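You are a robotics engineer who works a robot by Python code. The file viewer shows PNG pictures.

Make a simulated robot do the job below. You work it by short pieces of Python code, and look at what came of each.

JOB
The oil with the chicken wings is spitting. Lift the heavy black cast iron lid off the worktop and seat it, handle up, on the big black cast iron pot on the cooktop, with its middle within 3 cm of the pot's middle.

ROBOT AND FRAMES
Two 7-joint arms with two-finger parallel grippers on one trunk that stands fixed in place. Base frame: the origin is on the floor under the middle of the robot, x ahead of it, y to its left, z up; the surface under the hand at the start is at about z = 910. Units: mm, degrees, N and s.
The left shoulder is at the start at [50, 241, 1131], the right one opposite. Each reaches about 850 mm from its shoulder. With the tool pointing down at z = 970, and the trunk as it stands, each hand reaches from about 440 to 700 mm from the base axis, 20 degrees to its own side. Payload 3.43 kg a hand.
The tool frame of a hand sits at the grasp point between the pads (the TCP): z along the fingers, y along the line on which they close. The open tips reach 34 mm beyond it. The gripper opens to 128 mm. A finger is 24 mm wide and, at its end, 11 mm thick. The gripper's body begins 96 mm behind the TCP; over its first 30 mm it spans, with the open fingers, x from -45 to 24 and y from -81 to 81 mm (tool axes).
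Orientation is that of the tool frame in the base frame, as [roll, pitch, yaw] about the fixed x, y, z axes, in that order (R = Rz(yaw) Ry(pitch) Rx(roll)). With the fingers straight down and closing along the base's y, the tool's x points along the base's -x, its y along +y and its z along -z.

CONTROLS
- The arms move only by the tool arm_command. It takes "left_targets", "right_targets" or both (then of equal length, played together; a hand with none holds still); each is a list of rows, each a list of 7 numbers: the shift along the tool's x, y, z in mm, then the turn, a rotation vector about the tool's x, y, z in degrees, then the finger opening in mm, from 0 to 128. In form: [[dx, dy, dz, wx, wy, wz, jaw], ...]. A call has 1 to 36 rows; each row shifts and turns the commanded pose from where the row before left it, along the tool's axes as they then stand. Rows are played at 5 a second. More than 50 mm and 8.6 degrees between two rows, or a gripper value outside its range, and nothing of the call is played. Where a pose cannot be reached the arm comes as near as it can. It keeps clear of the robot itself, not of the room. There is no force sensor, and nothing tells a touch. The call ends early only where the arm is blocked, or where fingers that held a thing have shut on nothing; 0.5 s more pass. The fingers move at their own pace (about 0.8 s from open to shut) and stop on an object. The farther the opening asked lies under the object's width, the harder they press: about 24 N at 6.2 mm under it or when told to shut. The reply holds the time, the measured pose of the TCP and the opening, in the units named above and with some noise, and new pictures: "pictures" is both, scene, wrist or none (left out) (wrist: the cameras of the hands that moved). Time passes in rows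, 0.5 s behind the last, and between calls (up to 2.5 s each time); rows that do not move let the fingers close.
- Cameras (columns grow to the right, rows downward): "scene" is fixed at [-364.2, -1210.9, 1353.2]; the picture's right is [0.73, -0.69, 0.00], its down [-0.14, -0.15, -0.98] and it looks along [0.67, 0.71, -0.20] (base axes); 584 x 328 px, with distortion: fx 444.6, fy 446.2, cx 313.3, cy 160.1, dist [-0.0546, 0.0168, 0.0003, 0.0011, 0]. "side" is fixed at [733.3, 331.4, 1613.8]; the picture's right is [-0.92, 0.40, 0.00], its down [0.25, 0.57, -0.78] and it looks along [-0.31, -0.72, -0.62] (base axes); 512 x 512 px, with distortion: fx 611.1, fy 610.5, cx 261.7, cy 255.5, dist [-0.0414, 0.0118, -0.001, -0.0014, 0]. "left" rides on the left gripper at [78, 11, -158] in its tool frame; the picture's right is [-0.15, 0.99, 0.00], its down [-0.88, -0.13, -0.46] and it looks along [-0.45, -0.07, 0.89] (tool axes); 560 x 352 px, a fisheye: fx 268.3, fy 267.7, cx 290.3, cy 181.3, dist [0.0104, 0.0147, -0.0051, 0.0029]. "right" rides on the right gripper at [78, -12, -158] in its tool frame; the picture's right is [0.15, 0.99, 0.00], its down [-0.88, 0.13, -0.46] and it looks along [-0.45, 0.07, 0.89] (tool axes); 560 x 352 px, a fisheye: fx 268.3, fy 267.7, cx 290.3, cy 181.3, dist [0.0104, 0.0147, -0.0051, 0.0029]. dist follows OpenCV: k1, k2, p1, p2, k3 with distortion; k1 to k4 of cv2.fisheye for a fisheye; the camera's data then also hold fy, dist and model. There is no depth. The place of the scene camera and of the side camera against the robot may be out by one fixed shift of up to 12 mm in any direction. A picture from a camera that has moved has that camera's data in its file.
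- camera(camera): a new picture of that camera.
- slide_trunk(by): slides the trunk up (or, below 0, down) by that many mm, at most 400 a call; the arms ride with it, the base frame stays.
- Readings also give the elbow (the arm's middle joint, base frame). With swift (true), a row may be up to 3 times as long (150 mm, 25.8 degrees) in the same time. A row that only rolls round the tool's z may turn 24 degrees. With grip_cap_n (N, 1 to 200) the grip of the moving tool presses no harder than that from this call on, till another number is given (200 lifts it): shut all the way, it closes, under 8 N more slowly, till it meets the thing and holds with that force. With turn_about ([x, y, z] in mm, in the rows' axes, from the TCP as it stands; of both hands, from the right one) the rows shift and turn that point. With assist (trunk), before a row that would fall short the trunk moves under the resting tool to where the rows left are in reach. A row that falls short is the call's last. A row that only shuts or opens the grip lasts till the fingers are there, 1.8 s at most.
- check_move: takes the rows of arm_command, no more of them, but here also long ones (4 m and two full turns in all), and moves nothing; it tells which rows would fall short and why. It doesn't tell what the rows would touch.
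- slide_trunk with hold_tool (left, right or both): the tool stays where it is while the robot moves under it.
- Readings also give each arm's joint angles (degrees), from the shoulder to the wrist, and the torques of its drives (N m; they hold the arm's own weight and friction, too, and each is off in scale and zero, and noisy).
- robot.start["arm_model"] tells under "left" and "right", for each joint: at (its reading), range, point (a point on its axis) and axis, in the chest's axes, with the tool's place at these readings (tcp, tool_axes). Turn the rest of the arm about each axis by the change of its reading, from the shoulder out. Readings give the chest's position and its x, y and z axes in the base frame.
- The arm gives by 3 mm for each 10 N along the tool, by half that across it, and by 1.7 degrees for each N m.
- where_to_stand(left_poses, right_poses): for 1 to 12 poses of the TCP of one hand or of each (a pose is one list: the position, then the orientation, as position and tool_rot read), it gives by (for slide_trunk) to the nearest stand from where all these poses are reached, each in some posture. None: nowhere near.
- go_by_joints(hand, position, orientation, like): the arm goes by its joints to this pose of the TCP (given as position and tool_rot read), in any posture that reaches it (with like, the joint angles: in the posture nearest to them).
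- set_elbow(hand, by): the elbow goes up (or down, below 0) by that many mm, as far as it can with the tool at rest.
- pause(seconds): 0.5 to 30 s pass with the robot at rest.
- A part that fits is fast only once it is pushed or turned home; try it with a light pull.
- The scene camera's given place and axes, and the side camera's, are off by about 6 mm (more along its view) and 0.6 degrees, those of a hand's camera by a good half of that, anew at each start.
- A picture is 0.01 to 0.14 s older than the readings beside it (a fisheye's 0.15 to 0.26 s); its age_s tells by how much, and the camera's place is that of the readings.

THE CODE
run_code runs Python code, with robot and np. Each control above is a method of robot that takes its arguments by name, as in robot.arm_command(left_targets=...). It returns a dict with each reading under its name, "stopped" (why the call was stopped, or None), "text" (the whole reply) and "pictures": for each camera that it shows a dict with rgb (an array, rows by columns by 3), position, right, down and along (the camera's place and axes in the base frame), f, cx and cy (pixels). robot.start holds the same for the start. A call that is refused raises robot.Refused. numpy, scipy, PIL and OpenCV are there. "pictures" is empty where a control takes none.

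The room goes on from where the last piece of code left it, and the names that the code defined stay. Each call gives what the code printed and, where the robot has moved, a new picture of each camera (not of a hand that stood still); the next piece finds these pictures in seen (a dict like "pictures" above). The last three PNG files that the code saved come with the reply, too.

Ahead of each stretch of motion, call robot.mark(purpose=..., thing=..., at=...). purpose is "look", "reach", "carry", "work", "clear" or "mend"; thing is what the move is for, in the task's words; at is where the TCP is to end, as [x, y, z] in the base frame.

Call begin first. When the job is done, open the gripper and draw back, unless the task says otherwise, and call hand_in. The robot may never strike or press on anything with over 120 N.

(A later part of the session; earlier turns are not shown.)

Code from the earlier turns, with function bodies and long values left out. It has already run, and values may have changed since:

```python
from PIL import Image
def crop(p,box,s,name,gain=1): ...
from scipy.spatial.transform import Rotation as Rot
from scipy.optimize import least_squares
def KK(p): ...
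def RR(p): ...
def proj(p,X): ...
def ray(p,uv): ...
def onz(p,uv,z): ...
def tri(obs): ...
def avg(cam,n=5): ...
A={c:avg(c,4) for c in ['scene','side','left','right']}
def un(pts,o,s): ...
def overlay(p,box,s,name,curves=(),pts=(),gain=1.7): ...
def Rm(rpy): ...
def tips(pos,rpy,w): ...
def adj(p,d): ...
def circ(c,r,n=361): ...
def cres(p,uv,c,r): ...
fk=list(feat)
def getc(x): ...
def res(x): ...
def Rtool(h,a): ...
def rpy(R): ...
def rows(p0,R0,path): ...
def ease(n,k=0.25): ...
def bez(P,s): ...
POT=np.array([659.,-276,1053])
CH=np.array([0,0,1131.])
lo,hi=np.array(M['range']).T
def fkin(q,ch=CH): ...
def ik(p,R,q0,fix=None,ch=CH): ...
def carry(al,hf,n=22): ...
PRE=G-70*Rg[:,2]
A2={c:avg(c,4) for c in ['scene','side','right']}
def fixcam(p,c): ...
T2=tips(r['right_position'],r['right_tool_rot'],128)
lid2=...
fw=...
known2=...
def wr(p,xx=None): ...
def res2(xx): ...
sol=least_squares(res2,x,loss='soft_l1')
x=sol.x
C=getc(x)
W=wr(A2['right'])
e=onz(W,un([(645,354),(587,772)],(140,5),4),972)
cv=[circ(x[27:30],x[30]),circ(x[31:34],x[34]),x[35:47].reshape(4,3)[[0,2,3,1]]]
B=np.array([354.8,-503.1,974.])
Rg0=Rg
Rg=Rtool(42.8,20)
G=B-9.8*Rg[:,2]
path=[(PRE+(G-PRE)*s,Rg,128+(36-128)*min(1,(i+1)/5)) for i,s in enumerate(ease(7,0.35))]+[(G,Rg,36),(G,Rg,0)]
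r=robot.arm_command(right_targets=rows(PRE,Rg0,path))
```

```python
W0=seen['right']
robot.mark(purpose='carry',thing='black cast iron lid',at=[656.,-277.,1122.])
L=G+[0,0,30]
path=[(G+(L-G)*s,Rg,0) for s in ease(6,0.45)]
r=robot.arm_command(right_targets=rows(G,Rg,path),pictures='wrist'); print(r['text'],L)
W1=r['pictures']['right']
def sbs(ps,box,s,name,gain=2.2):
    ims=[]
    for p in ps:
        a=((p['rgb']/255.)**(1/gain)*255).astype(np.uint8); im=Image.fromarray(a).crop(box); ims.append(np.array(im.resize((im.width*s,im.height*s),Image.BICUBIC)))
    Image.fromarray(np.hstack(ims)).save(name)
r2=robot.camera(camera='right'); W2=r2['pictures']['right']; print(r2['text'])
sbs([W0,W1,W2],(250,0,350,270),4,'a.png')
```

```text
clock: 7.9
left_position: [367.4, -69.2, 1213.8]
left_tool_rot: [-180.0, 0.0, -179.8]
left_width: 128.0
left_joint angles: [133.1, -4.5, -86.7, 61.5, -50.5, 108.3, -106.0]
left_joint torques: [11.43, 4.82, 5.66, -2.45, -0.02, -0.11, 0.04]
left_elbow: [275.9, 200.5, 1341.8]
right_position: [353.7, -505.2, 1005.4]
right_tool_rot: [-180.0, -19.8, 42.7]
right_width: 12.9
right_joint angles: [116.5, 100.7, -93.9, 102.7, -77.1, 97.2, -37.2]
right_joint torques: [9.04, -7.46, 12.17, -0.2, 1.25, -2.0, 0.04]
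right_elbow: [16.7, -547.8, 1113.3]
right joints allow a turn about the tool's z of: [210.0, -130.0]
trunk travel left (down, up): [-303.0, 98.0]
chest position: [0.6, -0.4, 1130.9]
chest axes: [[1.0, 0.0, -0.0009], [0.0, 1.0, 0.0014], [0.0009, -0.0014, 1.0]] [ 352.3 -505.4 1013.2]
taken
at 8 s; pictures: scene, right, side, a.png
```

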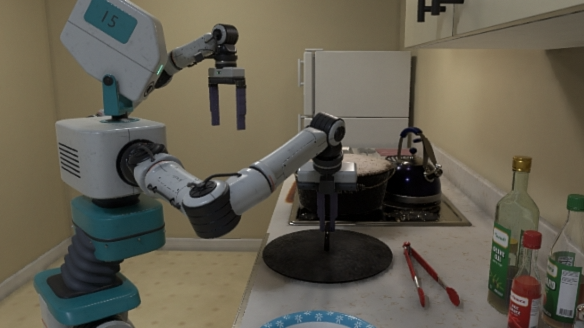

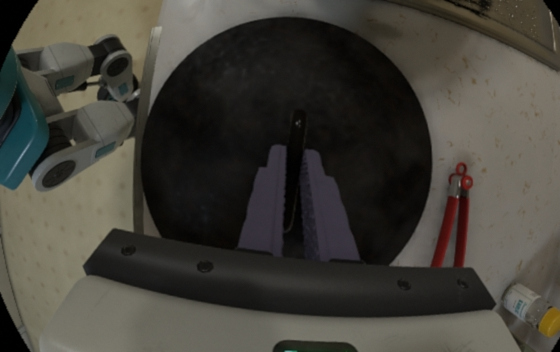

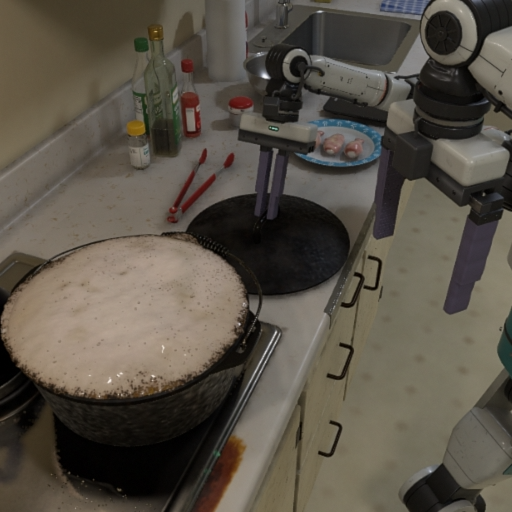

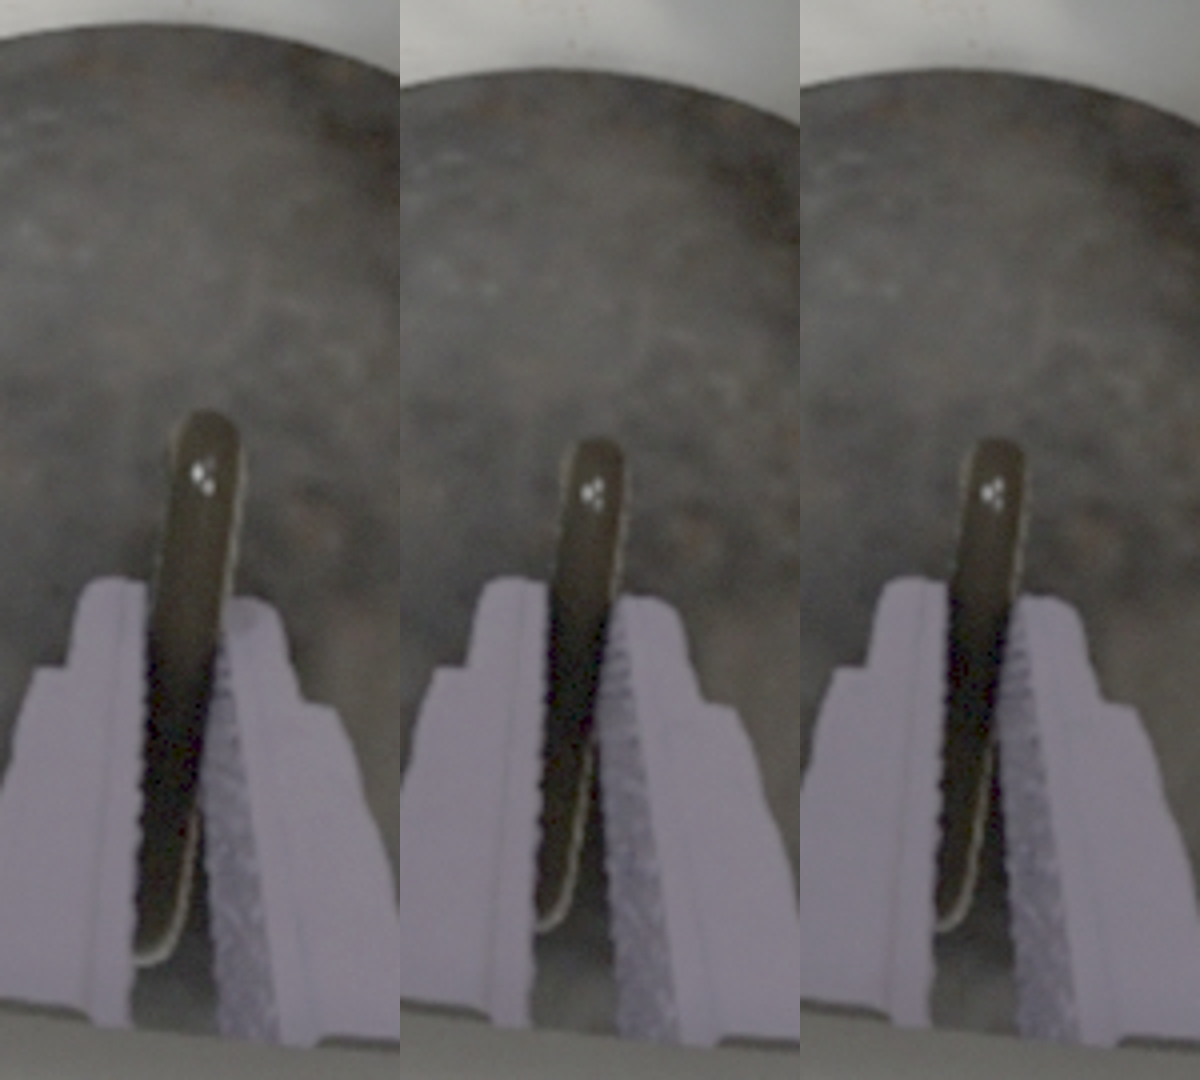

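```python
qn=np.array(r['right_joint angles'])
def Jv(q):
    p,R,pts,axs=fkin(q); return np.cross(axs,p-pts)/1000
J=Jv(qn); dt=np.array(r['right_joint torques'])-np.array([2.9,-5.8,5.9,0.2,0.15,-0.5,0])
print('force',np.linalg.lstsq(J,dt,rcond=None)[0], J[:,2]@dt/(J[:,2]@J[:,2]))
def Rside(h,e,b):
    u=np.array([np.cos(np.radians(h)),np.sin(np.radians(h)),0]); 
    return Rot.from_rotvec(-u*np.radians(90-e)).as_matrix()@Rtool(h,b)
print(Rside(42.8,18,30))
rng=np.random.default_rng(0)
for b in (20,30,40):
  for dz in (0,):
    Rs=Rside(42.8,18,b); p=B-50*Rs[:,2]; ch=CH+[0,0,dz]; print('beta',b,dz)
    sols=[]
    for k in range(25):
        q,e=ik(p,Rs,rng.uniform(lo,hi),ch=ch)
        if e<0.3: sols.append(np.r_[q,fkin(q,ch)[2][3]])
    for s_ in sorted(sols,key=lambda s:s[0]): print('  ',s_.round())
    path=[(B-50*Rside(42.8,90+(18-90)*s,20+(b-20)*s)[:,2],Rside(42.8,90+(18-90)*s,20+(b-20)*s),26) for s in ease(14)]
    G2=B-12*Rs[:,2]
    Rf=Rside(55,18,b)
    path+=[(G2,Rs,26),(G2+[0,0,190],Rs,26),(np.r_[POT[:2],B[2]+190]-12*Rf[:,2],Rf,26),(np.r_[POT[:2],B[2]+135]-12*Rf[:,2],Rf,26)]
    print(robot.check_move(right_targets=rows(L,Rg,path))['text'])
overlay(fixcam(seen['scene'],'scene'),(255,160,400,290),7,'c.png',cv,[B])
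overlay(fixcam(seen['side'],'side'),(180,100,360,300),5,'b.png',cv,[B])
```

```text
force [-0.4 -0.6 19.3] 19.023022363961594
[[ 0.3  0.2  0.9]
 [ 0.9 -0.2 -0.3]
 [ 0.2  1.  -0.3]]
beta 20 0
right hand would fall short: row 9, 10, 11, 12, 13, 14, 15, 16, 17 (row 9: joint 4 at its end (1 is at the shoulder); short by 6.0 mm and 7.0 degrees; another posture of the arm reaches the last pose; with assist the robot looks for a place from which the rows are in reach)
beta 30 0
right hand would fall short: row 10, 11, 12, 13, 14, 15, 16 (row 10: joint 4 at its end (1 is at the shoulder); short by 8.0 mm and 8.0 degrees; another posture of the arm reaches the last pose; with assist the robot looks for a place from which the rows are in reach)
beta 40 0
   [ -66.   22.   66.  139.   91.  -24.   75. -203. -374. 1010.]
   [ -66.   22.   66.  139.  -89.   24. -105. -203. -374. 1009.]
   [ -52.   16.   68.  139.  -93.   39. -105. -176. -346.  945.]
   [ -43.   13.   69.  139.   84.  -48.   74. -148. -329.  908.]
   [ -31.  142.  -72.  139.  110.   96.  105.  176. -449. 1325.]
   [ -29.    8.   73.  139.   80.  -63.   71.  -92. -304.  862.]
   [ -28.    8.   73.  139.   80.  -64.   71.  -87. -303.  859.]
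   [ -27.    8.   73.  139.   80.  -65.   71.  -86. -302.  858.]
   [ -14.    4.   78.  139.   76.  -79.   68.  -19. -284.  831.]
   [  -8.    3.   80.  139.   75.  -84.   66.    9. -278.  825.]
   [  -1.  136.  -83.  139.  102.   73.   98.   55. -470. 1341.]
   [  10.  136.  -87.  139.  -80.  -65.  -83.   14. -472. 1335.]
   [  24.    1.   92.  139.   61. -115.   54.  174. -267.  847.]
   [  53.  139. -103.  139.  -88.  -33.  -87. -127. -461. 1261.]
   [  77.  144. -110.  139.   83.   13.   95. -187. -437. 1178.]
   [  85.  147. -112.  139.   69.    5.  106. -200. -426. 1145.]
   [  85.  147. -112.  139. -111.   -5.  -74. -200. -426. 1145.]
   [ 161.   41.  104.  139.  106.   86.  102.  126. -460. 1338.]
   [ 170.   43.  101.  139.  -76.  -79.  -80.   91. -466. 1342.]
   [ 170.   43.  101.  139.  104.   79.  100.   91. -465. 1342.]
every row is in reach
at 8 s; pictures: scene, side, c.png, b.png
```

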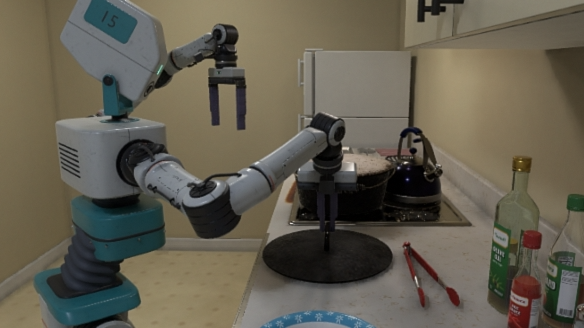

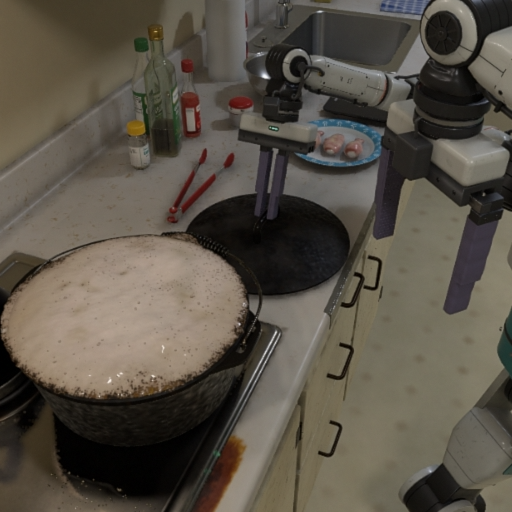

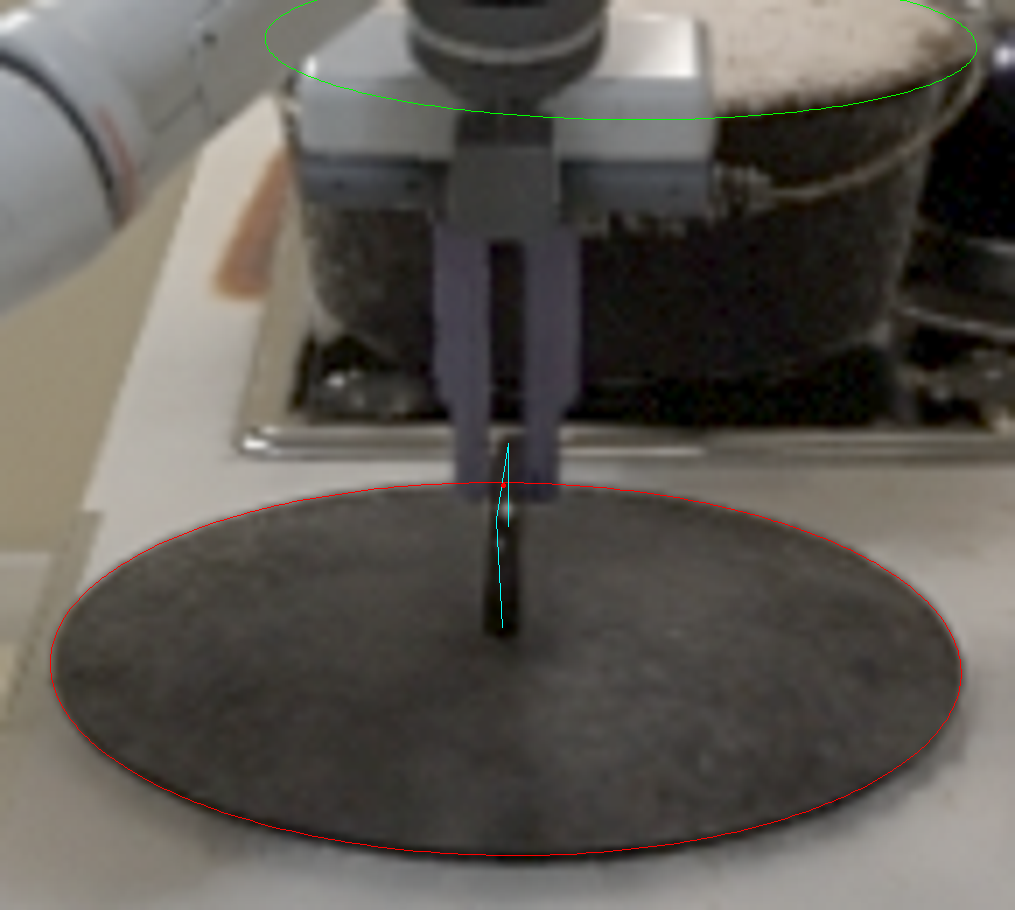

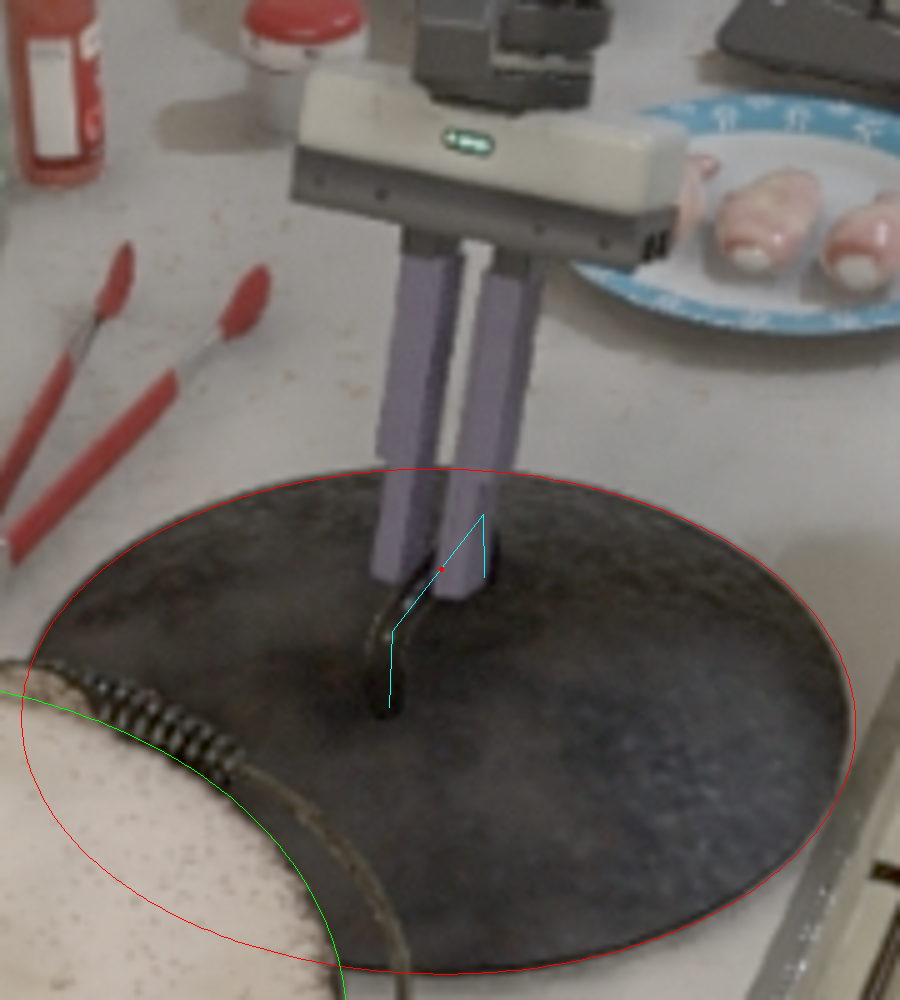

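```python
def swing(e,b,back,n=18,w=28):
    out=[]; off0=L-(B-40*Rg[:,2])
    for s in ease(n,0.25):
        R=Rside(42.8,90+(e-90)*s,20+(b-20)*min(1,s*1.3)); k=min(1,s*3)
        out.append((B+off0*(1-k)+[0,0,2*s]-(40+(back-40)*k+8*np.sin(np.pi*s))*R[:,2],R,w))
    return out
def carry2(e,b,hf,d,z0=30,zf=180,n=24):
    out=[]
    P_=[B+[0,0,z0],B+[0,0,170],B+[0,0,225],np.r_[(B[:2]+POT[:2])/2,B[2]+200],np.r_[POT[:2],B[2]+zf]]
    ss=np.linspace(0,1,200); Q=np.array([bez(P_,s) for s in ss]); cl=np.r_[0,np.cumsum(np.linalg.norm(np.diff(Q,axis=0),axis=1))]
    for t in ease(n,0.25):
        s=np.interp(t,cl/cl[-1],ss); R=Rside(42.8+(hf-42.8)*t,e,b); out.append((bez(P_,s)-d*R[:,2],R,0))
    return out
for b,back in ((36,46),(40,50)):
    pa=swing(22,b,back); Rs=pa[-1][1]; G2=B-11*Rs[:,2]
    ca=carry2(22,b,50,11)
    full=pa+[(G2,Rs,20),(G2+[0,0,30],Rs,0)]+ca[1::2]+[(ca[-1][0]-[0,0,45],ca[-1][1],0)]
    print(b,robot.check_move(right_targets=rows(L,Rg,full))['text'])
    q=qn.copy()
    for i,(p,R,j) in enumerate(full):
        q,e=ik(p,R,q); pts=fkin(q)[2]
        if i%2==0: print(i,p,q,round(e,1),'el',pts[3].round(),'wr',pts[5].round(),'tau',Jv(q)[:,2]*25)
```

```text
36 every row is in reach
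0 [ 351.7 -505.4 1013.5] [117.1 100.8 -93.  102.8 -77.   98.  -37.2] 0.0 el [  16. -549. 1112.] wr [ 290. -559. 1235.] tau [ 7.5 -3.   8.5 -0.4  1.2 -1.7  0. ]
2 [ 346.7 -505.8 1015.4] [117.9 104.4 -92.2 107.4 -79.2  95.8 -37.7] 0.0 el [  -1. -546. 1103.] wr [ 270. -551. 1234.] tau [ 7.4 -3.1  8.6 -0.4  0.9 -2.   0. ]
4 [ 335.9 -506.1 1017.9] [119.5 111.9 -91.  116.2 -83.5  91.1 -39.8] 0.0 el [ -34. -536. 1083.] wr [ 229. -534. 1227.] tau [ 7.1 -3.3  8.8 -0.3  0.4 -2.7  0. ]
6 [ 323.9 -505.6 1017.9] [121.5 121.2 -90.9 125.  -88.1  85.  -44.2] 0.0 el [ -72. -517. 1056.] wr [ 186. -517. 1209.] tau [ 6.8 -3.5  8.8 -0.1  0.  -3.4  0. ]
8 [ 317.1 -502.6 1013.6] [123.8 130.7 -93.1 132.4 -93.   77.1 -50.6] 0.0 el [-105. -489. 1026.] wr [ 152. -500. 1182.] tau [ 6.7 -3.6  8.6  0.5 -0.2 -4.1  0. ]
10 [ 312.4 -500.4 1007.2] [126.4 140.7 -97.1 137.5 -97.5  68.4 -60.2] 0.0 el [-132. -453.  994.] wr [ 124. -488. 1149.] tau [ 6.6 -3.8  8.2  1.7 -0.  -4.7  0. ]
12 [ 310.3 -499.   999.7] [107.8 147.  -98.8 140.2 -97.1  40.5 -68.8] 0.0 el [-186. -427. 1052.] wr [ 103. -480. 1112.] tau [ 6.5 -2.   8.7  2.   0.1 -5.2  0. ]
14 [ 310.7 -496.9  993.4] [  87.9  147.  -103.   142.3 -118.1   12.2  -54.3] 0.0 el [-199. -426. 1135.] wr [  93. -466. 1080.] tau [ 6.5  0.2  8.9  2.1 -0.4 -5.2  0. ]
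16 [ 311.4 -496.2  990.3] [  87.3  147.  -107.4  142.6 -152.5    7.5  -26.1] 0.0 el [-200. -426. 1137.] wr [  90. -461. 1064.] tau [ 6.5  0.3  8.9  2.8 -0.6 -3.6  0. ]
18 [ 344.4 -501.4  977.3] [  94.3  139.5 -112.2  139.3 -160.3   13.2  -20.7] 0.0 el [-173. -457. 1107.] wr [ 122. -466. 1049.] tau [ 7.4 -0.5  9.7  3.5 -1.1 -3.2  0. ]
20 [ 344.4 -501.5 1016.6] [  85.3  139.5  -99.4  141.2 -153.    12.8  -18.5] 0.0 el [-173. -457. 1146.] wr [ 122. -466. 1088.] tau [ 7.4  0.5  9.7  1.4 -1.1 -3.   0. ]
22 [ 347.5 -499.3 1090.9] [  65.6  143.9  -74.6  141.  -139.6    6.5  -12.5] 0.0 el [-166. -439. 1234.] wr [ 125. -468. 1162.] tau [ 7.4  2.7  9.1 -3.1 -0.6 -2.5  0. ]
24 [ 403.6 -457.8 1168. ] [  49.8  140.2  -44.9  138.  -121.    13.9  -10.5] 0.0 el [-116. -450. 1290.] wr [ 180. -433. 1240.] tau [ 8.8  3.5  8.8 -7.1 -1.2 -2.3  0. ]
26 [ 492.6 -391.6 1175. ] [  25.1  120.1  -12.8  133.  -130.4   36.     1.9] 0.0 el [   3. -512. 1277.] wr [ 268. -373. 1246.] tau [11.1  3.4 10.4 -6.5 -3.2 -1.1  0. ]
28 [ 581.8 -325.3 1166.1] [ -14.3  130.    18.5  121.5 -141.    38.4   21.8] 0.0 el [ 119. -474. 1324.] wr [ 357. -313. 1238.] tau [13.3  2.   9.8 -7.5 -3.5  0.8  0. ]
30 [ 641.1 -281.2 1158.3] [ -29.1  140.2   28.   110.5 -142.4   37.5   28.4] 0.0 el [ 184. -432. 1336.] wr [ 416. -273. 1230.] tau [14.8  0.9  9.1 -8.3 -3.3  1.5  0. ]
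32 [ 648.5 -275.6 1112.3] [ -37.6  138.9   30.8  111.  -152.2   41.5   34.5] 0.0 el [ 210. -437. 1311.] wr [ 424. -268. 1184.] tau [15.   0.7  9.4 -7.3 -3.5  2.   0. ]
40 every row is in reach
0 [ 351.7 -505.5 1013.6] [117.1 100.9 -93.  102.8 -77.   98.  -37.2] 0.0 el [  16. -549. 1112.] wr [ 290. -559. 1235.] tau [ 7.5 -3.   8.5 -0.4  1.2 -1.7  0. ]
2 [ 346.2 -506.2 1016.1] [118.  104.6 -92.1 107.3 -79.   95.8 -37.9] 0.0 el [  -2. -546. 1103.] wr [ 268. -552. 1234.] tau [ 7.4 -3.1  8.6 -0.4  0.9 -2.   0. ]
4 [ 334.2 -507.1 1019.7] [119.9 112.7 -90.8 115.9 -82.7  91.  -40.7] 0.0 el [ -37. -535. 1080.] wr [ 225. -538. 1227.] tau [ 7.1 -3.3  8.8 -0.3  0.5 -2.8  0. ]
6 [ 320.6 -507.1 1020.3] [122.3 122.5 -90.7 124.3 -86.5  84.8 -46.3] 0.0 el [ -76. -513. 1051.] wr [ 179. -524. 1209.] tau [ 6.8 -3.6  8.7 -0.   0.2 -3.5  0. ]
8 [ 313.1 -504.6 1015.3] [125.2 132.5 -93.1 131.  -90.3  76.9 -54.4] 0.0 el [-109. -483. 1018.] wr [ 144. -511. 1179.] tau [ 6.6 -3.8  8.5  0.7  0.2 -4.2  0. ]
10 [ 308.1 -503.1 1008.2] [128.5 142.7 -97.1 135.1 -92.8  68.8 -66.1] 0.0 el [-132. -445.  983.] wr [ 115. -503. 1144.] tau [ 6.5 -4.1  8.   1.9  0.6 -4.8  0. ]
12 [ 305.9 -502.1 1000.2] [ 97.2 147.  -97.2 136.8 -80.9  30.1 -82.6] 0.0 el [-197. -427. 1097.] wr [  95. -498. 1106.] tau [ 6.4 -0.8  8.9  1.4  0.8 -5.   0. ]
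14 [ 306.3 -499.8  993.9] [  83.   147.  -102.5  138.8  -64.8    6.4 -106.7] 0.0 el [-198. -426. 1157.] wr [  86. -485. 1076.] tau [ 6.4  0.8  8.9  1.9  0.4 -4.5  0. ]
16 [ 307.  -499.   990.7] [  83.7  147.  -106.8  139.1   -9.2    1.8 -168.5] 0.0 el [-199. -426. 1153.] wr [  82. -479. 1060.] tau [6.4 0.7 8.9 2.6 0.2 0.3 0. ]
18 [ 344.3 -502.2  977.2] [  87.7  138.  -110.1  136.1   -6.8   -4.9 -172. ] 0.0 el [-168. -463. 1133.] wr [ 119. -482. 1045.] tau [ 7.4  0.3  9.8  3.  -0.5  0.6  0. ]
20 [ 344.3 -502.2 1016.5] [  78.9  139.1  -98.   138.1   -1.7   -4.  -168.3] 0.0 el [-168. -459. 1171.] wr [ 119. -483. 1084.] tau [ 7.4  1.3  9.7  1.  -0.4  0.3  0. ]
22 [ 347.4 -500.1 1090.8] [  64.2  144.1  -76.2  138.1    6.7    1.4 -159.9] 0.0 el [-164. -439. 1240.] wr [ 122. -485. 1159.] tau [ 7.4  2.8  9.1 -2.9  0.1 -0.5  0. ]
24 [ 403.4 -458.5 1167.9] [  44.7  144.6  -47.4  136.    17.4   -2.2 -148.7] 0.0 el [-112. -433. 1314.] wr [ 178. -450. 1236.] tau [ 8.8  3.9  8.2 -7.3 -0.2 -1.6  0. ]
26 [ 492.5 -392.3 1174.8] [  19.9  136.8  -19.8  131.9   22.8  -17.8 -143.5] 0.0 el [  -8. -458. 1346.] wr [ 266. -390. 1243.] tau [11.1  3.6  8.5 -8.4 -1.6 -2.1  0. ]
28 [ 581.7 -326.  1166. ] [  -9.2  139.4    6.1  121.2   23.2  -26.7 -136.3] 0.0 el [ 107. -441. 1362.] wr [ 356. -330. 1234.] tau [13.3  2.1  8.4 -9.  -2.2 -2.8  0. ]
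30 [ 641.1 -281.9 1158.1] [ -24.   146.7   16.7  110.6   24.1  -27.8 -132.3] 0.0 el [ 174. -407. 1363.] wr [ 415. -290. 1226.] tau [14.8  0.9  7.8 -9.5 -2.2 -3.1  0. ]
32 [ 648.5 -276.4 1112.2] [ -32.9  143.1   21.2  111.1   17.1  -34.1 -130.7] 0.0 el [ 203. -422. 1333.] wr [ 423. -285. 1180.] tau [15.   0.7  8.6 -8.3 -2.6 -3.2  0. ]
at 8 s; pictures: scene, side
```

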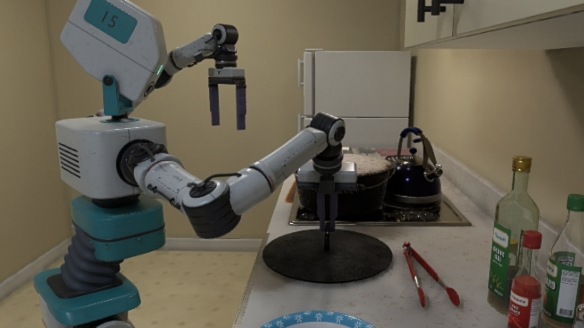

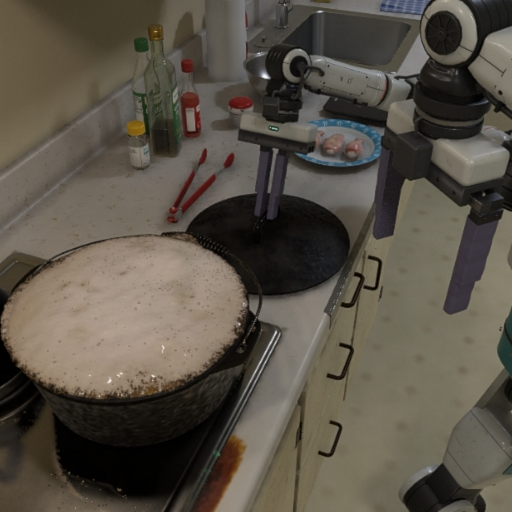

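```python
Lc=L.copy(); L=Lc-[0,0,6]
EE,BB=22,37
pa=[(L,Rg,28),(L,Rg,28)]+swing(EE,BB,49,n=20)
Rs=pa[-1][1]; G2=B-11*Rs[:,2]; ca=carry2(EE,BB,50,11)
chk=robot.check_move(right_targets=rows(Lc,Rg,pa+[(G2,Rs,20),(G2+[0,0,30],Rs,0)]+ca[2::3]+[(ca[-1][0]-[0,0,45],ca[-1][1],0)]))['text']; print(chk)
if chk.startswith('every'):
    robot.mark(purpose='mend',thing='handle of the black cast iron lid',at=[float(v) for v in G2])
    r=robot.arm_command(right_targets=rows(Lc,Rg,pa)); print(r['text']); cur=pa[-1]; print(cur[0],np.array(rpy(Rs)))
```

```text
every row is in reach
clock: 13.1
left_position: [366.8, -68.3, 1214.0]
left_tool_rot: [-179.9, 0.0, -179.8]
left_width: 128.0
left_joint angles: [133.1, -4.4, -86.7, 61.5, -50.5, 108.3, -106.0]
left_joint torques: [12.07, 4.03, 5.48, -2.52, 0.0, -0.07, 0.05]
left_elbow: [275.9, 200.5, 1341.8]
right_position: [311.3, -496.9, 991.0]
right_tool_rot: [107.9, -13.1, 77.7]
right_width: 27.9
right_joint angles: [86.3, 146.8, -107.6, 141.7, -156.5, 5.0, -22.3]
right_joint torques: [-4.14, 0.19, 5.13, 1.26, 0.1, -0.67, 0.0]
right_elbow: [-199.6, -425.6, 1141.7]
right joints allow a turn about the tool's z of: [0.0, 0.0]
trunk travel left (down, up): [-303.0, 98.0]
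chest position: [-0.7, 0.4, 1132.1]
chest axes: [[1.0, 0.0, 0.0], [0.0, 1.0, -0.0001], [0.0, 0.0001, 1.0]]
[ 308.5 -496.5  990.7] [107.9 -13.   77.7]
at 13 s; pictures: scene, right, side
```

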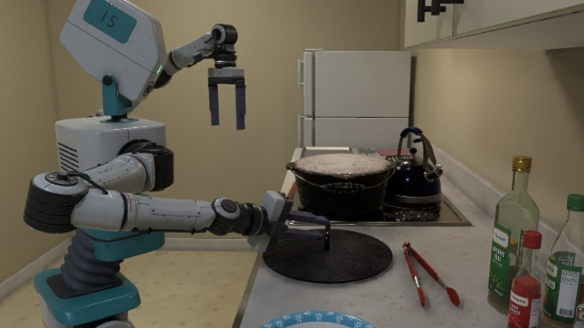

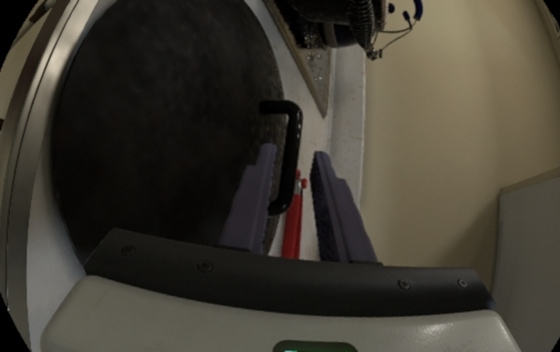

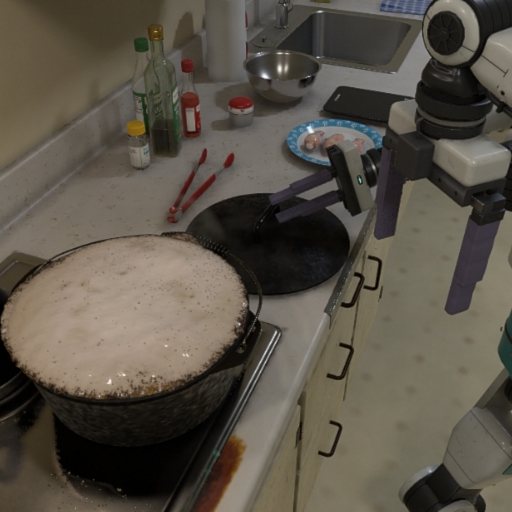

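```python
A3={c:avg(c,4) for c in ['scene','side','right']}
W=wr(A3['right']); u=np.array([np.cos(np.radians(42.8)),np.sin(np.radians(42.8)),0]); n=np.array([u[1],-u[0],0])
def onplane(p,uv,P0,N):
    d=ray(p,uv); return p['position']+d*(((P0-p['position'])@N)/(d@N))[:,None]
T3=tips(r['right_position'],r['right_tool_rot'],28)
H=[np.array([B+u*a+[0,0,z-B[2]] for a,z in [(-44,941.5),(-44,974),(44,974),(44,941.5)]])]
overlay(W,(220,80,360,235),7,'a.png',H+T3+[cv[0]],[B,np.r_[B[:2],943.5]],gain=2.4)
overlay(fixcam(A3['scene'],'scene'),(230,180,400,290),6,'c.png',H+T3+[cv[0]],[B])
print(W['position'])
```

```text
[ 176.4 -398.1 1042.8]
at 13 s; pictures: a.png, c.png
```

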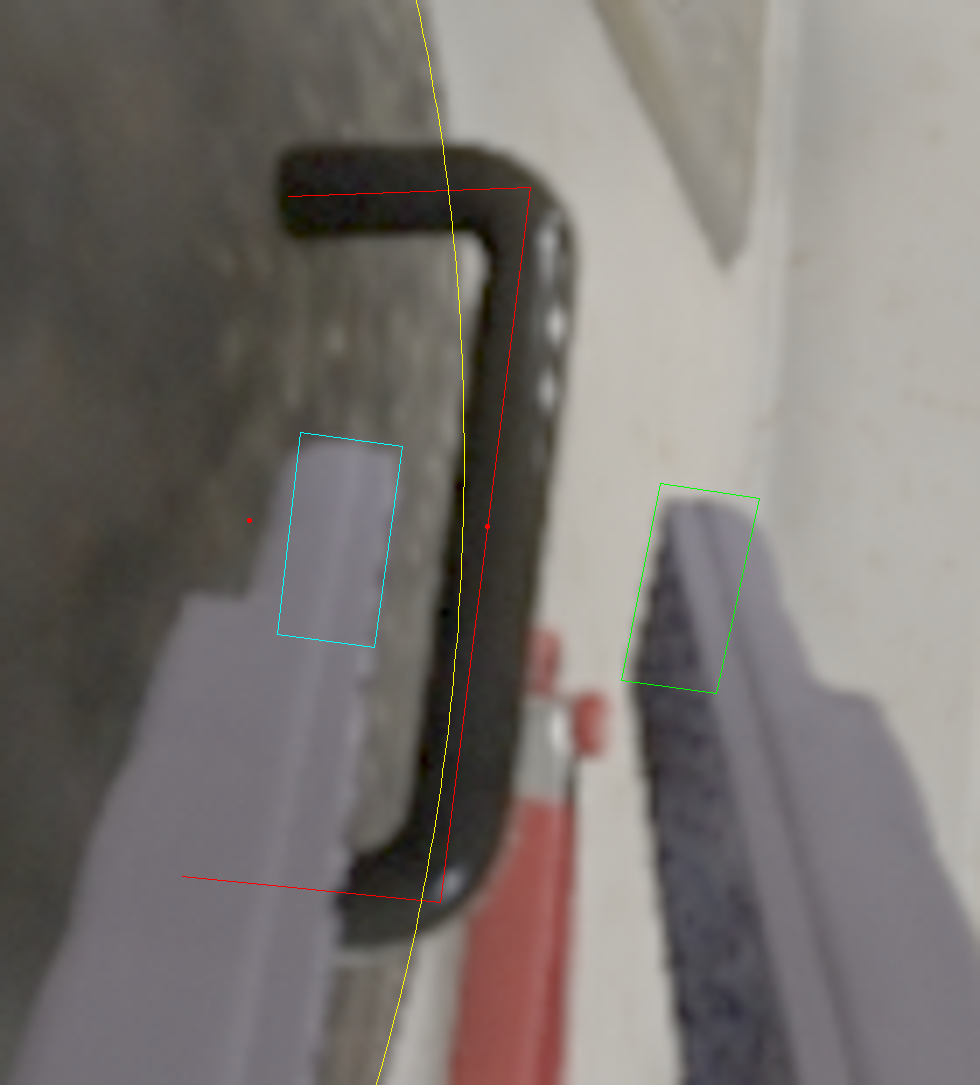

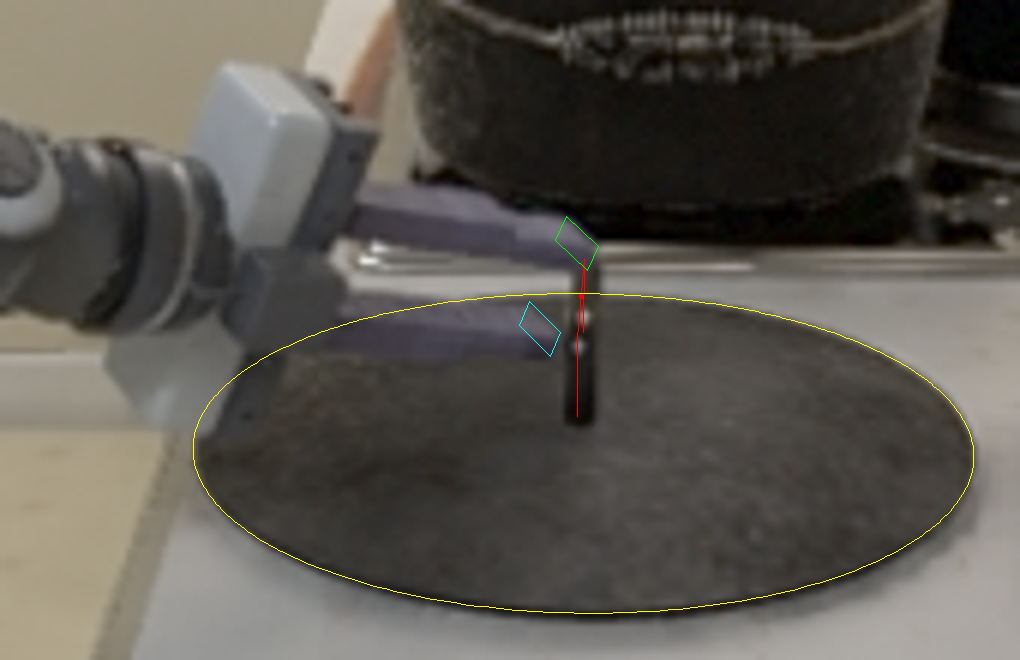

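```python
B=np.array([355.5,-503.5,974.5]); pm=np.array(r['right_position']); bt=Rs.T@(B-pm); print('bar in tool',bt)
d=Rs@np.array([bt[0],bt[1]+1.5,bt[2]-10])
G2=cur[0]+d
path=[(cur[0]+d*s,Rs,23) for s in ease(7,0.35)]+[(G2,Rs,0)]
robot.mark(purpose='mend',thing='handle of the black cast iron lid',at=[float(v) for v in pm+d])
r=robot.arm_command(right_targets=rows(cur[0],Rs,path)); print(r['text'],G2,pm+d); cur=path[-1]; rG=r
print('bar in tool',Rm(r['right_tool_rot']).T@(B-np.array(r['right_position'])))
```

```text
bar in tool [-0.9 -2.2 47.6]
clock: 15.5
left_position: [366.8, -68.5, 1214.1]
left_tool_rot: [-180.0, 0.0, -179.8]
left_width: 128.0
left_joint angles: [133.1, -4.5, -86.7, 61.4, -50.5, 108.4, -106.1]
left_joint torques: [12.14, 3.86, 5.54, -2.83, -0.04, -0.05, 0.03]
left_elbow: [275.9, 200.5, 1341.8]
right_position: [345.8, -502.9, 977.3]
right_tool_rot: [108.0, -13.7, 77.5]
right_width: 12.9
right_joint angles: [97.4, 140.2, -112.9, 138.4, -147.0, 12.9, -34.3]
right_joint torques: [-0.93, -0.62, 7.08, 1.45, -0.69, -1.48, -0.3]
right_elbow: [-175.2, -458.6, 1097.2]
right joints allow a turn about the tool's z of: [240.0, -150.0]
trunk travel left (down, up): [-303.0, 98.0]
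chest position: [-0.7, 0.2, 1131.6]
chest axes: [[1.0, 0.0, 0.0], [0.0, 1.0, 0.0002], [0.0, -0.0002, 1.0]] [ 343.6 -502.2  978.5] [ 346.4 -502.6  978.9]
bar in tool [ 0.8  0.  10.1]
at 16 s; pictures: scene, right, side
```

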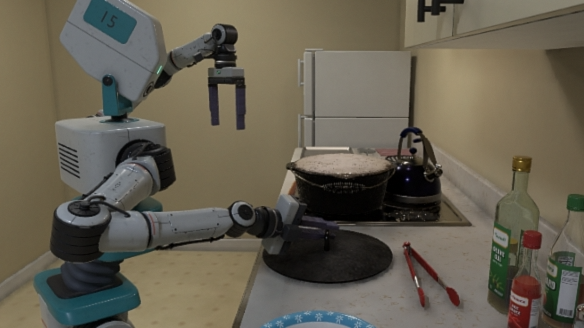

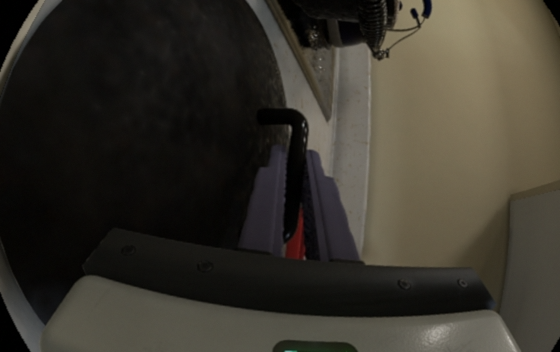

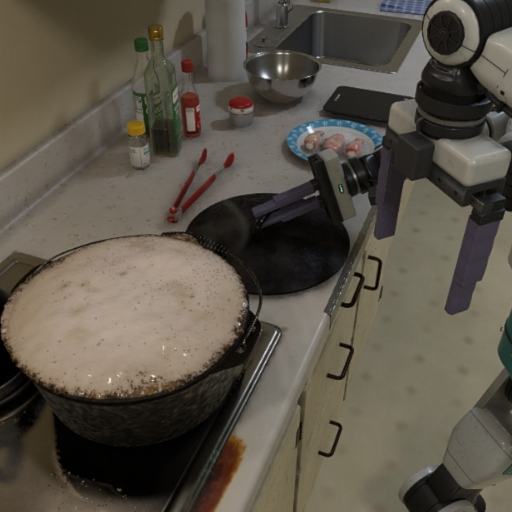

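```python
W0=seen['right']
off=G2-(B-10*Rs[:,2])
L2=G2+[0,0,35]
path=[(G2+(L2-G2)*s,Rs,0) for s in ease(7,0.45)]
ca=[(p+off,R,j) for p,R,j in carry2(EE,BB,50,10,z0=35,zf=185)]
chk=robot.check_move(right_targets=rows(G2,Rs,path+ca+[(ca[-1][0]-[0,0,50],ca[-1][1],0)]))['text']; print(chk)
if chk.startswith('every'):
    robot.mark(purpose='carry',thing='black cast iron lid',at=[650.,-277.,1115.])
    r=robot.arm_command(right_targets=rows(G2,Rs,path),pictures='wrist'); print(r['text'],L2); cur=path[-1]
    W1=r['pictures']['right']
    sbs([W0,W1],(200,60,360,270),4,'a.png')
```

```text
every row is in reach
clock: 17.9
left_position: [368.3, -71.0, 1211.6]
left_tool_rot: [179.9, -0.1, -179.9]
left_width: 128.0
left_joint angles: [133.1, -4.5, -86.7, 61.4, -50.5, 108.4, -106.1]
left_joint torques: [11.79, 4.78, 5.53, -2.56, -0.01, -0.1, 0.03]
left_elbow: [275.9, 200.5, 1341.8]
right_position: [348.4, -502.5, 1013.9]
right_tool_rot: [108.5, -13.3, 77.2]
right_width: 12.9
right_joint angles: [89.4, 139.6, -100.7, 140.6, -139.8, 14.3, -32.5]
right_joint torques: [4.46, 0.76, 14.38, 2.41, -1.19, -5.55, -0.06]
right_elbow: [-172.3, -458.4, 1128.6]
right joints allow a turn about the tool's z of: [240.0, -160.0]
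trunk travel left (down, up): [-303.0, 98.0]
chest position: [0.7, -1.2, 1130.8]
chest axes: [[1.0, 0.0, -0.0015], [0.0, 1.0, 0.002], [0.0015, -0.002, 1.0]] [ 343.6 -502.2 1013.5]
at 18 s; pictures: scene, right, side, a.png
```

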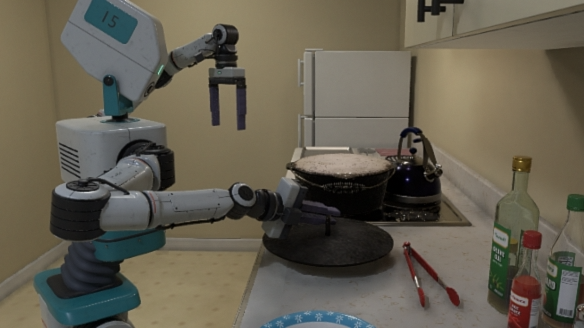

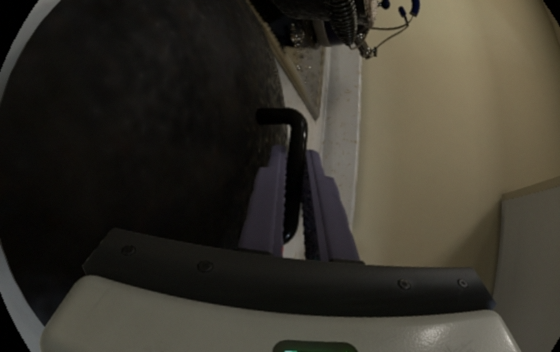

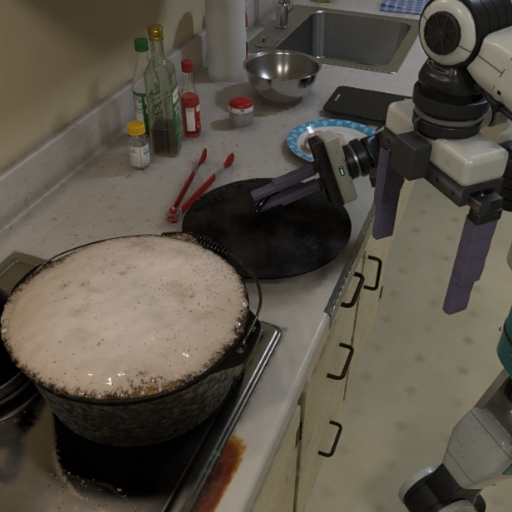

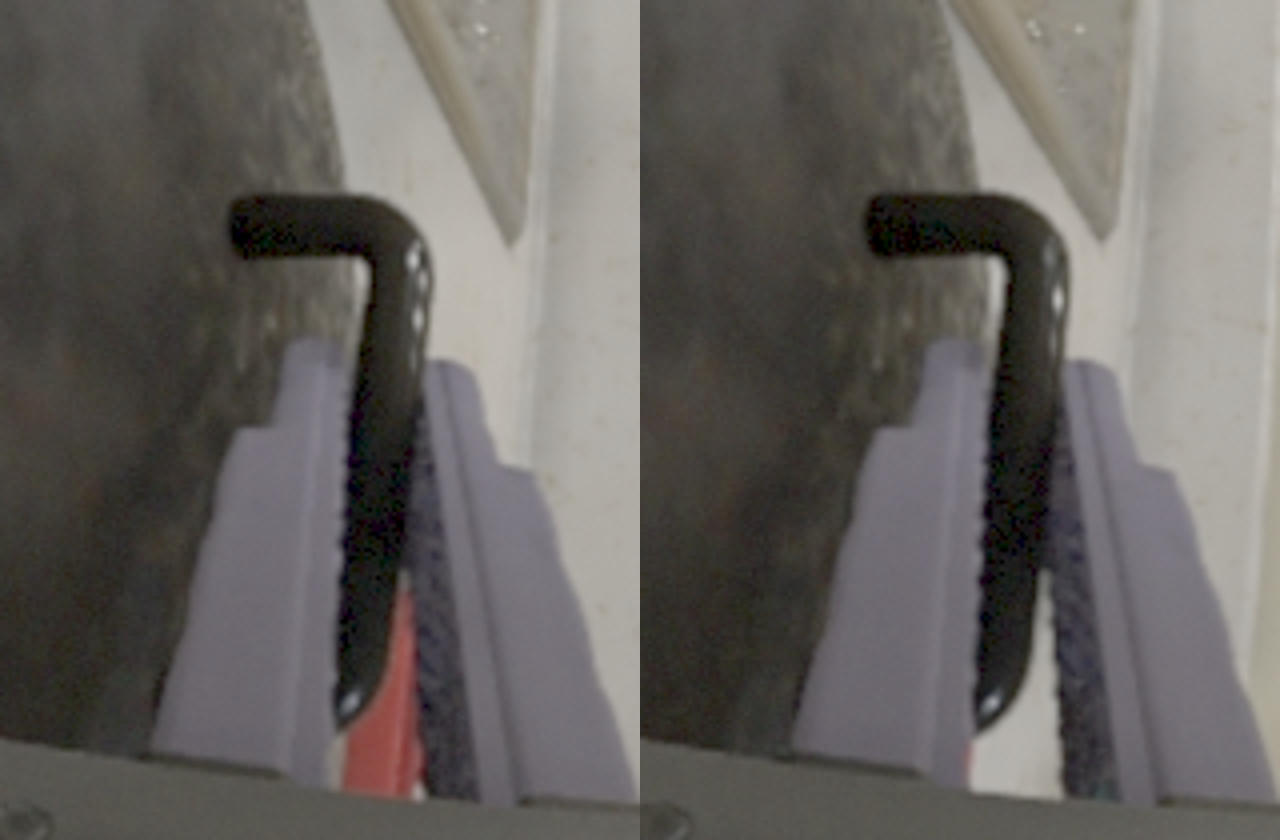

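```python
e1=tri([(C['scene'],un((385,412),(275,135),8)),(C['side'],un((912,172),(0,210),4)),(C['left'],un((466,692),(20,40),4))]); print('coil end near',e1)
e2=tri([(C['scene'],un((728,420),(275,135),8)),(C['side'],un((648,100),(0,210),4))]); print('coil end far',e2)
mid=(e1[0]+e2[0])/2; print(mid,np.linalg.norm(mid[:2]-POT[:2]))
out=onz(C['left'],un([(440,700),(405,745),(392,790),(397,835)],(20,40),4),mid[2]); print(out)
Bn=np.array(r['right_position'])+10*Rm(r['right_tool_rot'])[:,2]; print(Bn)
for X in [e1[0],e2[0],*out]: print(np.linalg.norm(X[:2]-Bn[:2])-157)
print(onz(C['side'],un([(960,205),(1020,275),(1043,350)],(0,210),4),1040))
print('kettle',onz(C['scene'],[(412,205)],935))
crop(seen['right'],(200,0,440,130),5,'a.png',2.2)
```

```text
coil end near (array([ 486.6, -359.1, 1027.9]), [array([ 0.1, -0.1]), array([0.3, 0.3]), array([-0.1,  0.1])])
coil end far (array([ 567. , -447.1, 1026.4]), [array([-0.1,  0.1]), array([-0.2, -0.1])])
[ 526.8 -403.1 1027.1] 183.38528364450784
[[ 489.6 -375.9 1027.1]
 [ 511.8 -409.8 1027.1]
 [ 537.1 -433.5 1027.1]
 [ 565.3 -447.2 1027.1]]
[ 357.8 -503.9 1010.8]
36.832867898790056
59.71317998117567
26.703273559988872
23.403702897165772
35.67196107103868
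58.08518368793463
[[ 482.6 -320.  1040. ]
 [ 477.7 -274.6 1040. ]
 [ 485.9 -234.9 1040. ]]
kettle [[ 768.3 -470.1  935. ]]
at 18 s; pictures: a.png
```

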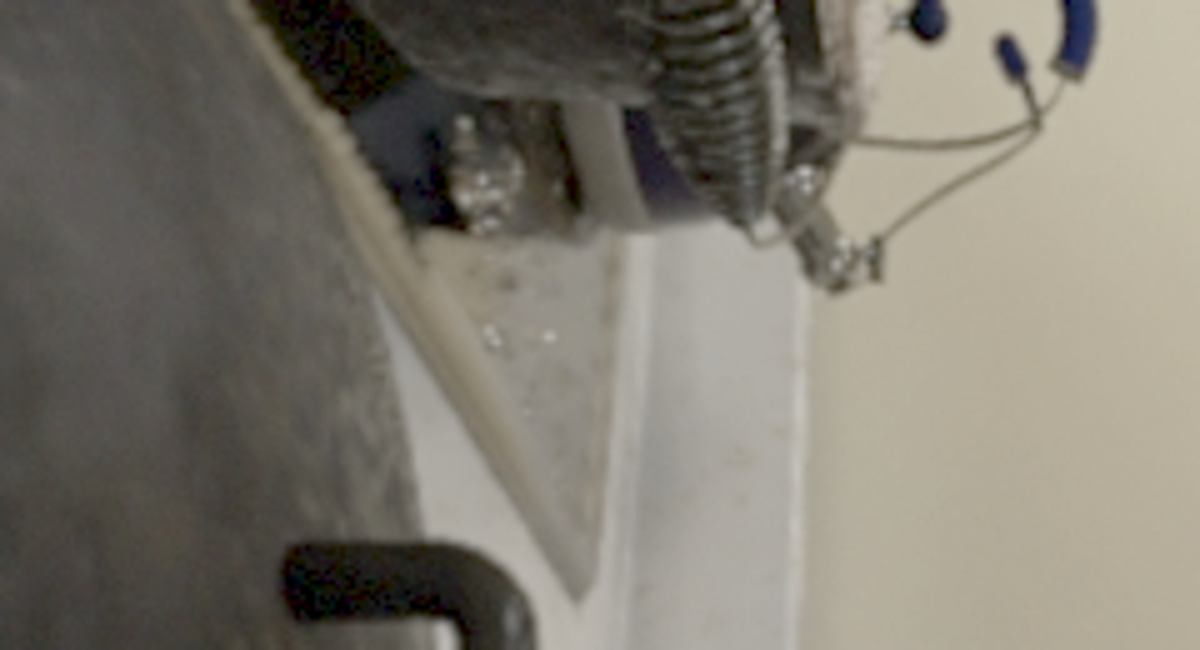

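```python
kn=tri([(C['scene'],un((816,154),(250,120),5)),(wr(seen['right']),un((928,20),(200,0),5))]); print('knob',kn)
for du in (-40,0,40):
    post=onplane(C['scene'],un([(738,200),(742,140),(752,80)],(250,120),5),kn[0]+u*du,u); print(post,np.linalg.norm(post[:,:2]-POT[:2],axis=1)-157)
POT=np.array([659.,-277.,1053])
off=cur[0]-np.array(r['right_position']); print(off)
def carry3(hf,nrow=30):
    a=Bn; zc=974.5+192; e_=np.r_[POT[:2],974.5+172]; dr=np.r_[(e_-a)[:2],0]; dr/=np.linalg.norm(dr)
    a1=np.r_[a[:2]-4*dr[:2],974.5+140]; a2=np.r_[a1[:2],zc]; a3=a2+60*dr; a5=np.r_[POT[:2],zc]; a4=a5-70*dr
    Q=[a+(a1-a)*s for s in np.linspace(0,1,30)]+[bez([a1,a2,a3],s) for s in np.linspace(0,1,30)[1:]]+[a4]+[bez([a4,a5,e_],s) for s in np.linspace(0,1,30)[1:]]
    Q=np.array(Q); cl=np.r_[0,np.cumsum(np.linalg.norm(np.diff(Q,axis=0),axis=1))]; out=[]
    for t in ease(nrow,0.25):
        b=np.array([np.interp(t,cl/cl[-1],Q[:,k]) for k in range(3)]); R=Rside(42.8+(hf-42.8)*np.clip((t-0.3)/0.7,0,1),EE,BB)
        out.append((b-10*R[:,2]+off,R,0))
    return out
for hf in (42.8,50):
    ca=carry3(hf); Rf=ca[-1][1]; dn=ca[-1][0]-[0,0,38]
    print(hf,robot.check_move(right_targets=rows(cur[0],Rs,ca+[(dn,Rf,0),(dn-55*Rf[:,2],Rf,0),(dn-170*Rf[:,2]+[0,0,50],Rf,0)]))['text'])
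    q=np.array(r['right_joint angles'])
    for i,(p,R,j) in enumerate(ca):
        q,e=ik(p-off,R,q)
        if i%3==2: print(i,p,q,fkin(q)[2][3].round())
```

```text
knob (array([ 880.5, -389.1, 1085.2]), [array([-0.3, -1. ]), array([-1.4,  0.6])])
[[ 813.9 -376.  1058.1]
 [ 814.7 -376.9 1097.9]
 [ 818.1 -380.5 1137.2]] [27.3 28.5 33.4]
[[ 846.8 -352.7 1049.9]
 [ 847.6 -353.6 1090.7]
 [ 851.1 -357.4 1131.2]] [45.9 47.  51.7]
[[ 879.8 -329.4 1041.6]
 [ 880.6 -330.3 1083.6]
 [ 884.2 -334.2 1125.1]] [70.2 71.2 75.6]
[-4.8  0.3 -0.4]
42.8 every row is in reach
2 [ 343.2 -502.6 1027.4] [  87.   139.4  -97.3  140.5 -137.7   13.4  -32.3] [-173. -458. 1140.]
5 [ 341.9 -503.5 1069.2] [  75.9  141.3  -83.1  140.8 -128.3   10.7  -30.8] [-172. -450. 1189.]
8 [ 342.3 -503.2 1135.5] [ 67.8 145.2 -65.3 138.5 -89.   12.1 -56. ] [-173. -433. 1231.]
11 [ 386.2 -470.2 1169.1] [  65.8  133.7  -50.9  138.3 -107.5   26.1  -29.7] [-130. -476. 1225.]
14 [ 441.8 -428.2 1169.1] [  61.3  114.   -40.8  137.7 -122.8   44.5  -15.3] [ -43. -530. 1199.]
17 [ 497.5 -386.3 1169.1] [  59.8   88.1  -33.6  133.4 -131.9   66.2  -17.6] [  77. -551. 1135.]
20 [ 553.2 -344.4 1169.1] [  66.7   67.3  -39.2  125.8 -142.    78.1  -21.8] [ 177. -522. 1093.]
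23 [ 606.4 -304.3 1168.5] [  71.5   53.5  -45.1  116.2 -150.    80.9  -23.5] [ 240. -482. 1082.]
26 [ 638.8 -279.9 1160.1] [  72.8   46.7  -48.3  109.7 -154.6   79.8  -23.5] [ 267. -457. 1077.]
29 [ 644.8 -275.3 1149.1] [  71.7   45.9  -49.2  109.  -156.3   78.8  -22.7] [ 269. -453. 1072.]
50 every row is in reach
2 [ 343.2 -502.6 1027.4] [  87.   139.4  -97.3  140.5 -137.7   13.4  -32.3] [-173. -458. 1140.]
5 [ 341.9 -503.5 1069.2] [  75.9  141.3  -83.1  140.8 -128.3   10.7  -30.8] [-172. -450. 1189.]
8 [ 342.3 -503.2 1135.5] [ 67.8 145.2 -65.3 138.5 -89.   12.1 -56. ] [-173. -433. 1231.]
11 [ 386.2 -470.3 1169.1] [  65.2  134.3  -51.   137.9 -105.8   24.5  -31.5] [-131. -474. 1229.]
14 [ 441.8 -428.6 1169.1] [  61.2  115.7  -41.8  136.8 -120.4   40.2  -18.1] [ -50. -526. 1203.]
17 [ 497.4 -386.9 1169.1] [  58.2   92.1  -33.5  132.4 -128.3   58.8  -19.9] [  58. -551. 1145.]
20 [ 553.1 -345.2 1169.1] [  64.5   71.2  -37.2  125.1 -136.8   70.6  -25.2] [ 158. -531. 1097.]
23 [ 606.3 -305.3 1168.5] [  69.4   57.4  -42.6  115.9 -143.6   73.2  -28.2] [ 222. -495. 1082.]
26 [ 638.7 -281.  1160.1] [  70.7   50.7  -45.5  109.9 -147.6   71.8  -29. ] [ 251. -472. 1075.]
29 [ 644.7 -276.5 1149.1] [  69.5   50.   -46.2  109.2 -149.1   70.5  -28.5] [ 252. -469. 1070.]
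at 18 s; pictures: scene, side
```

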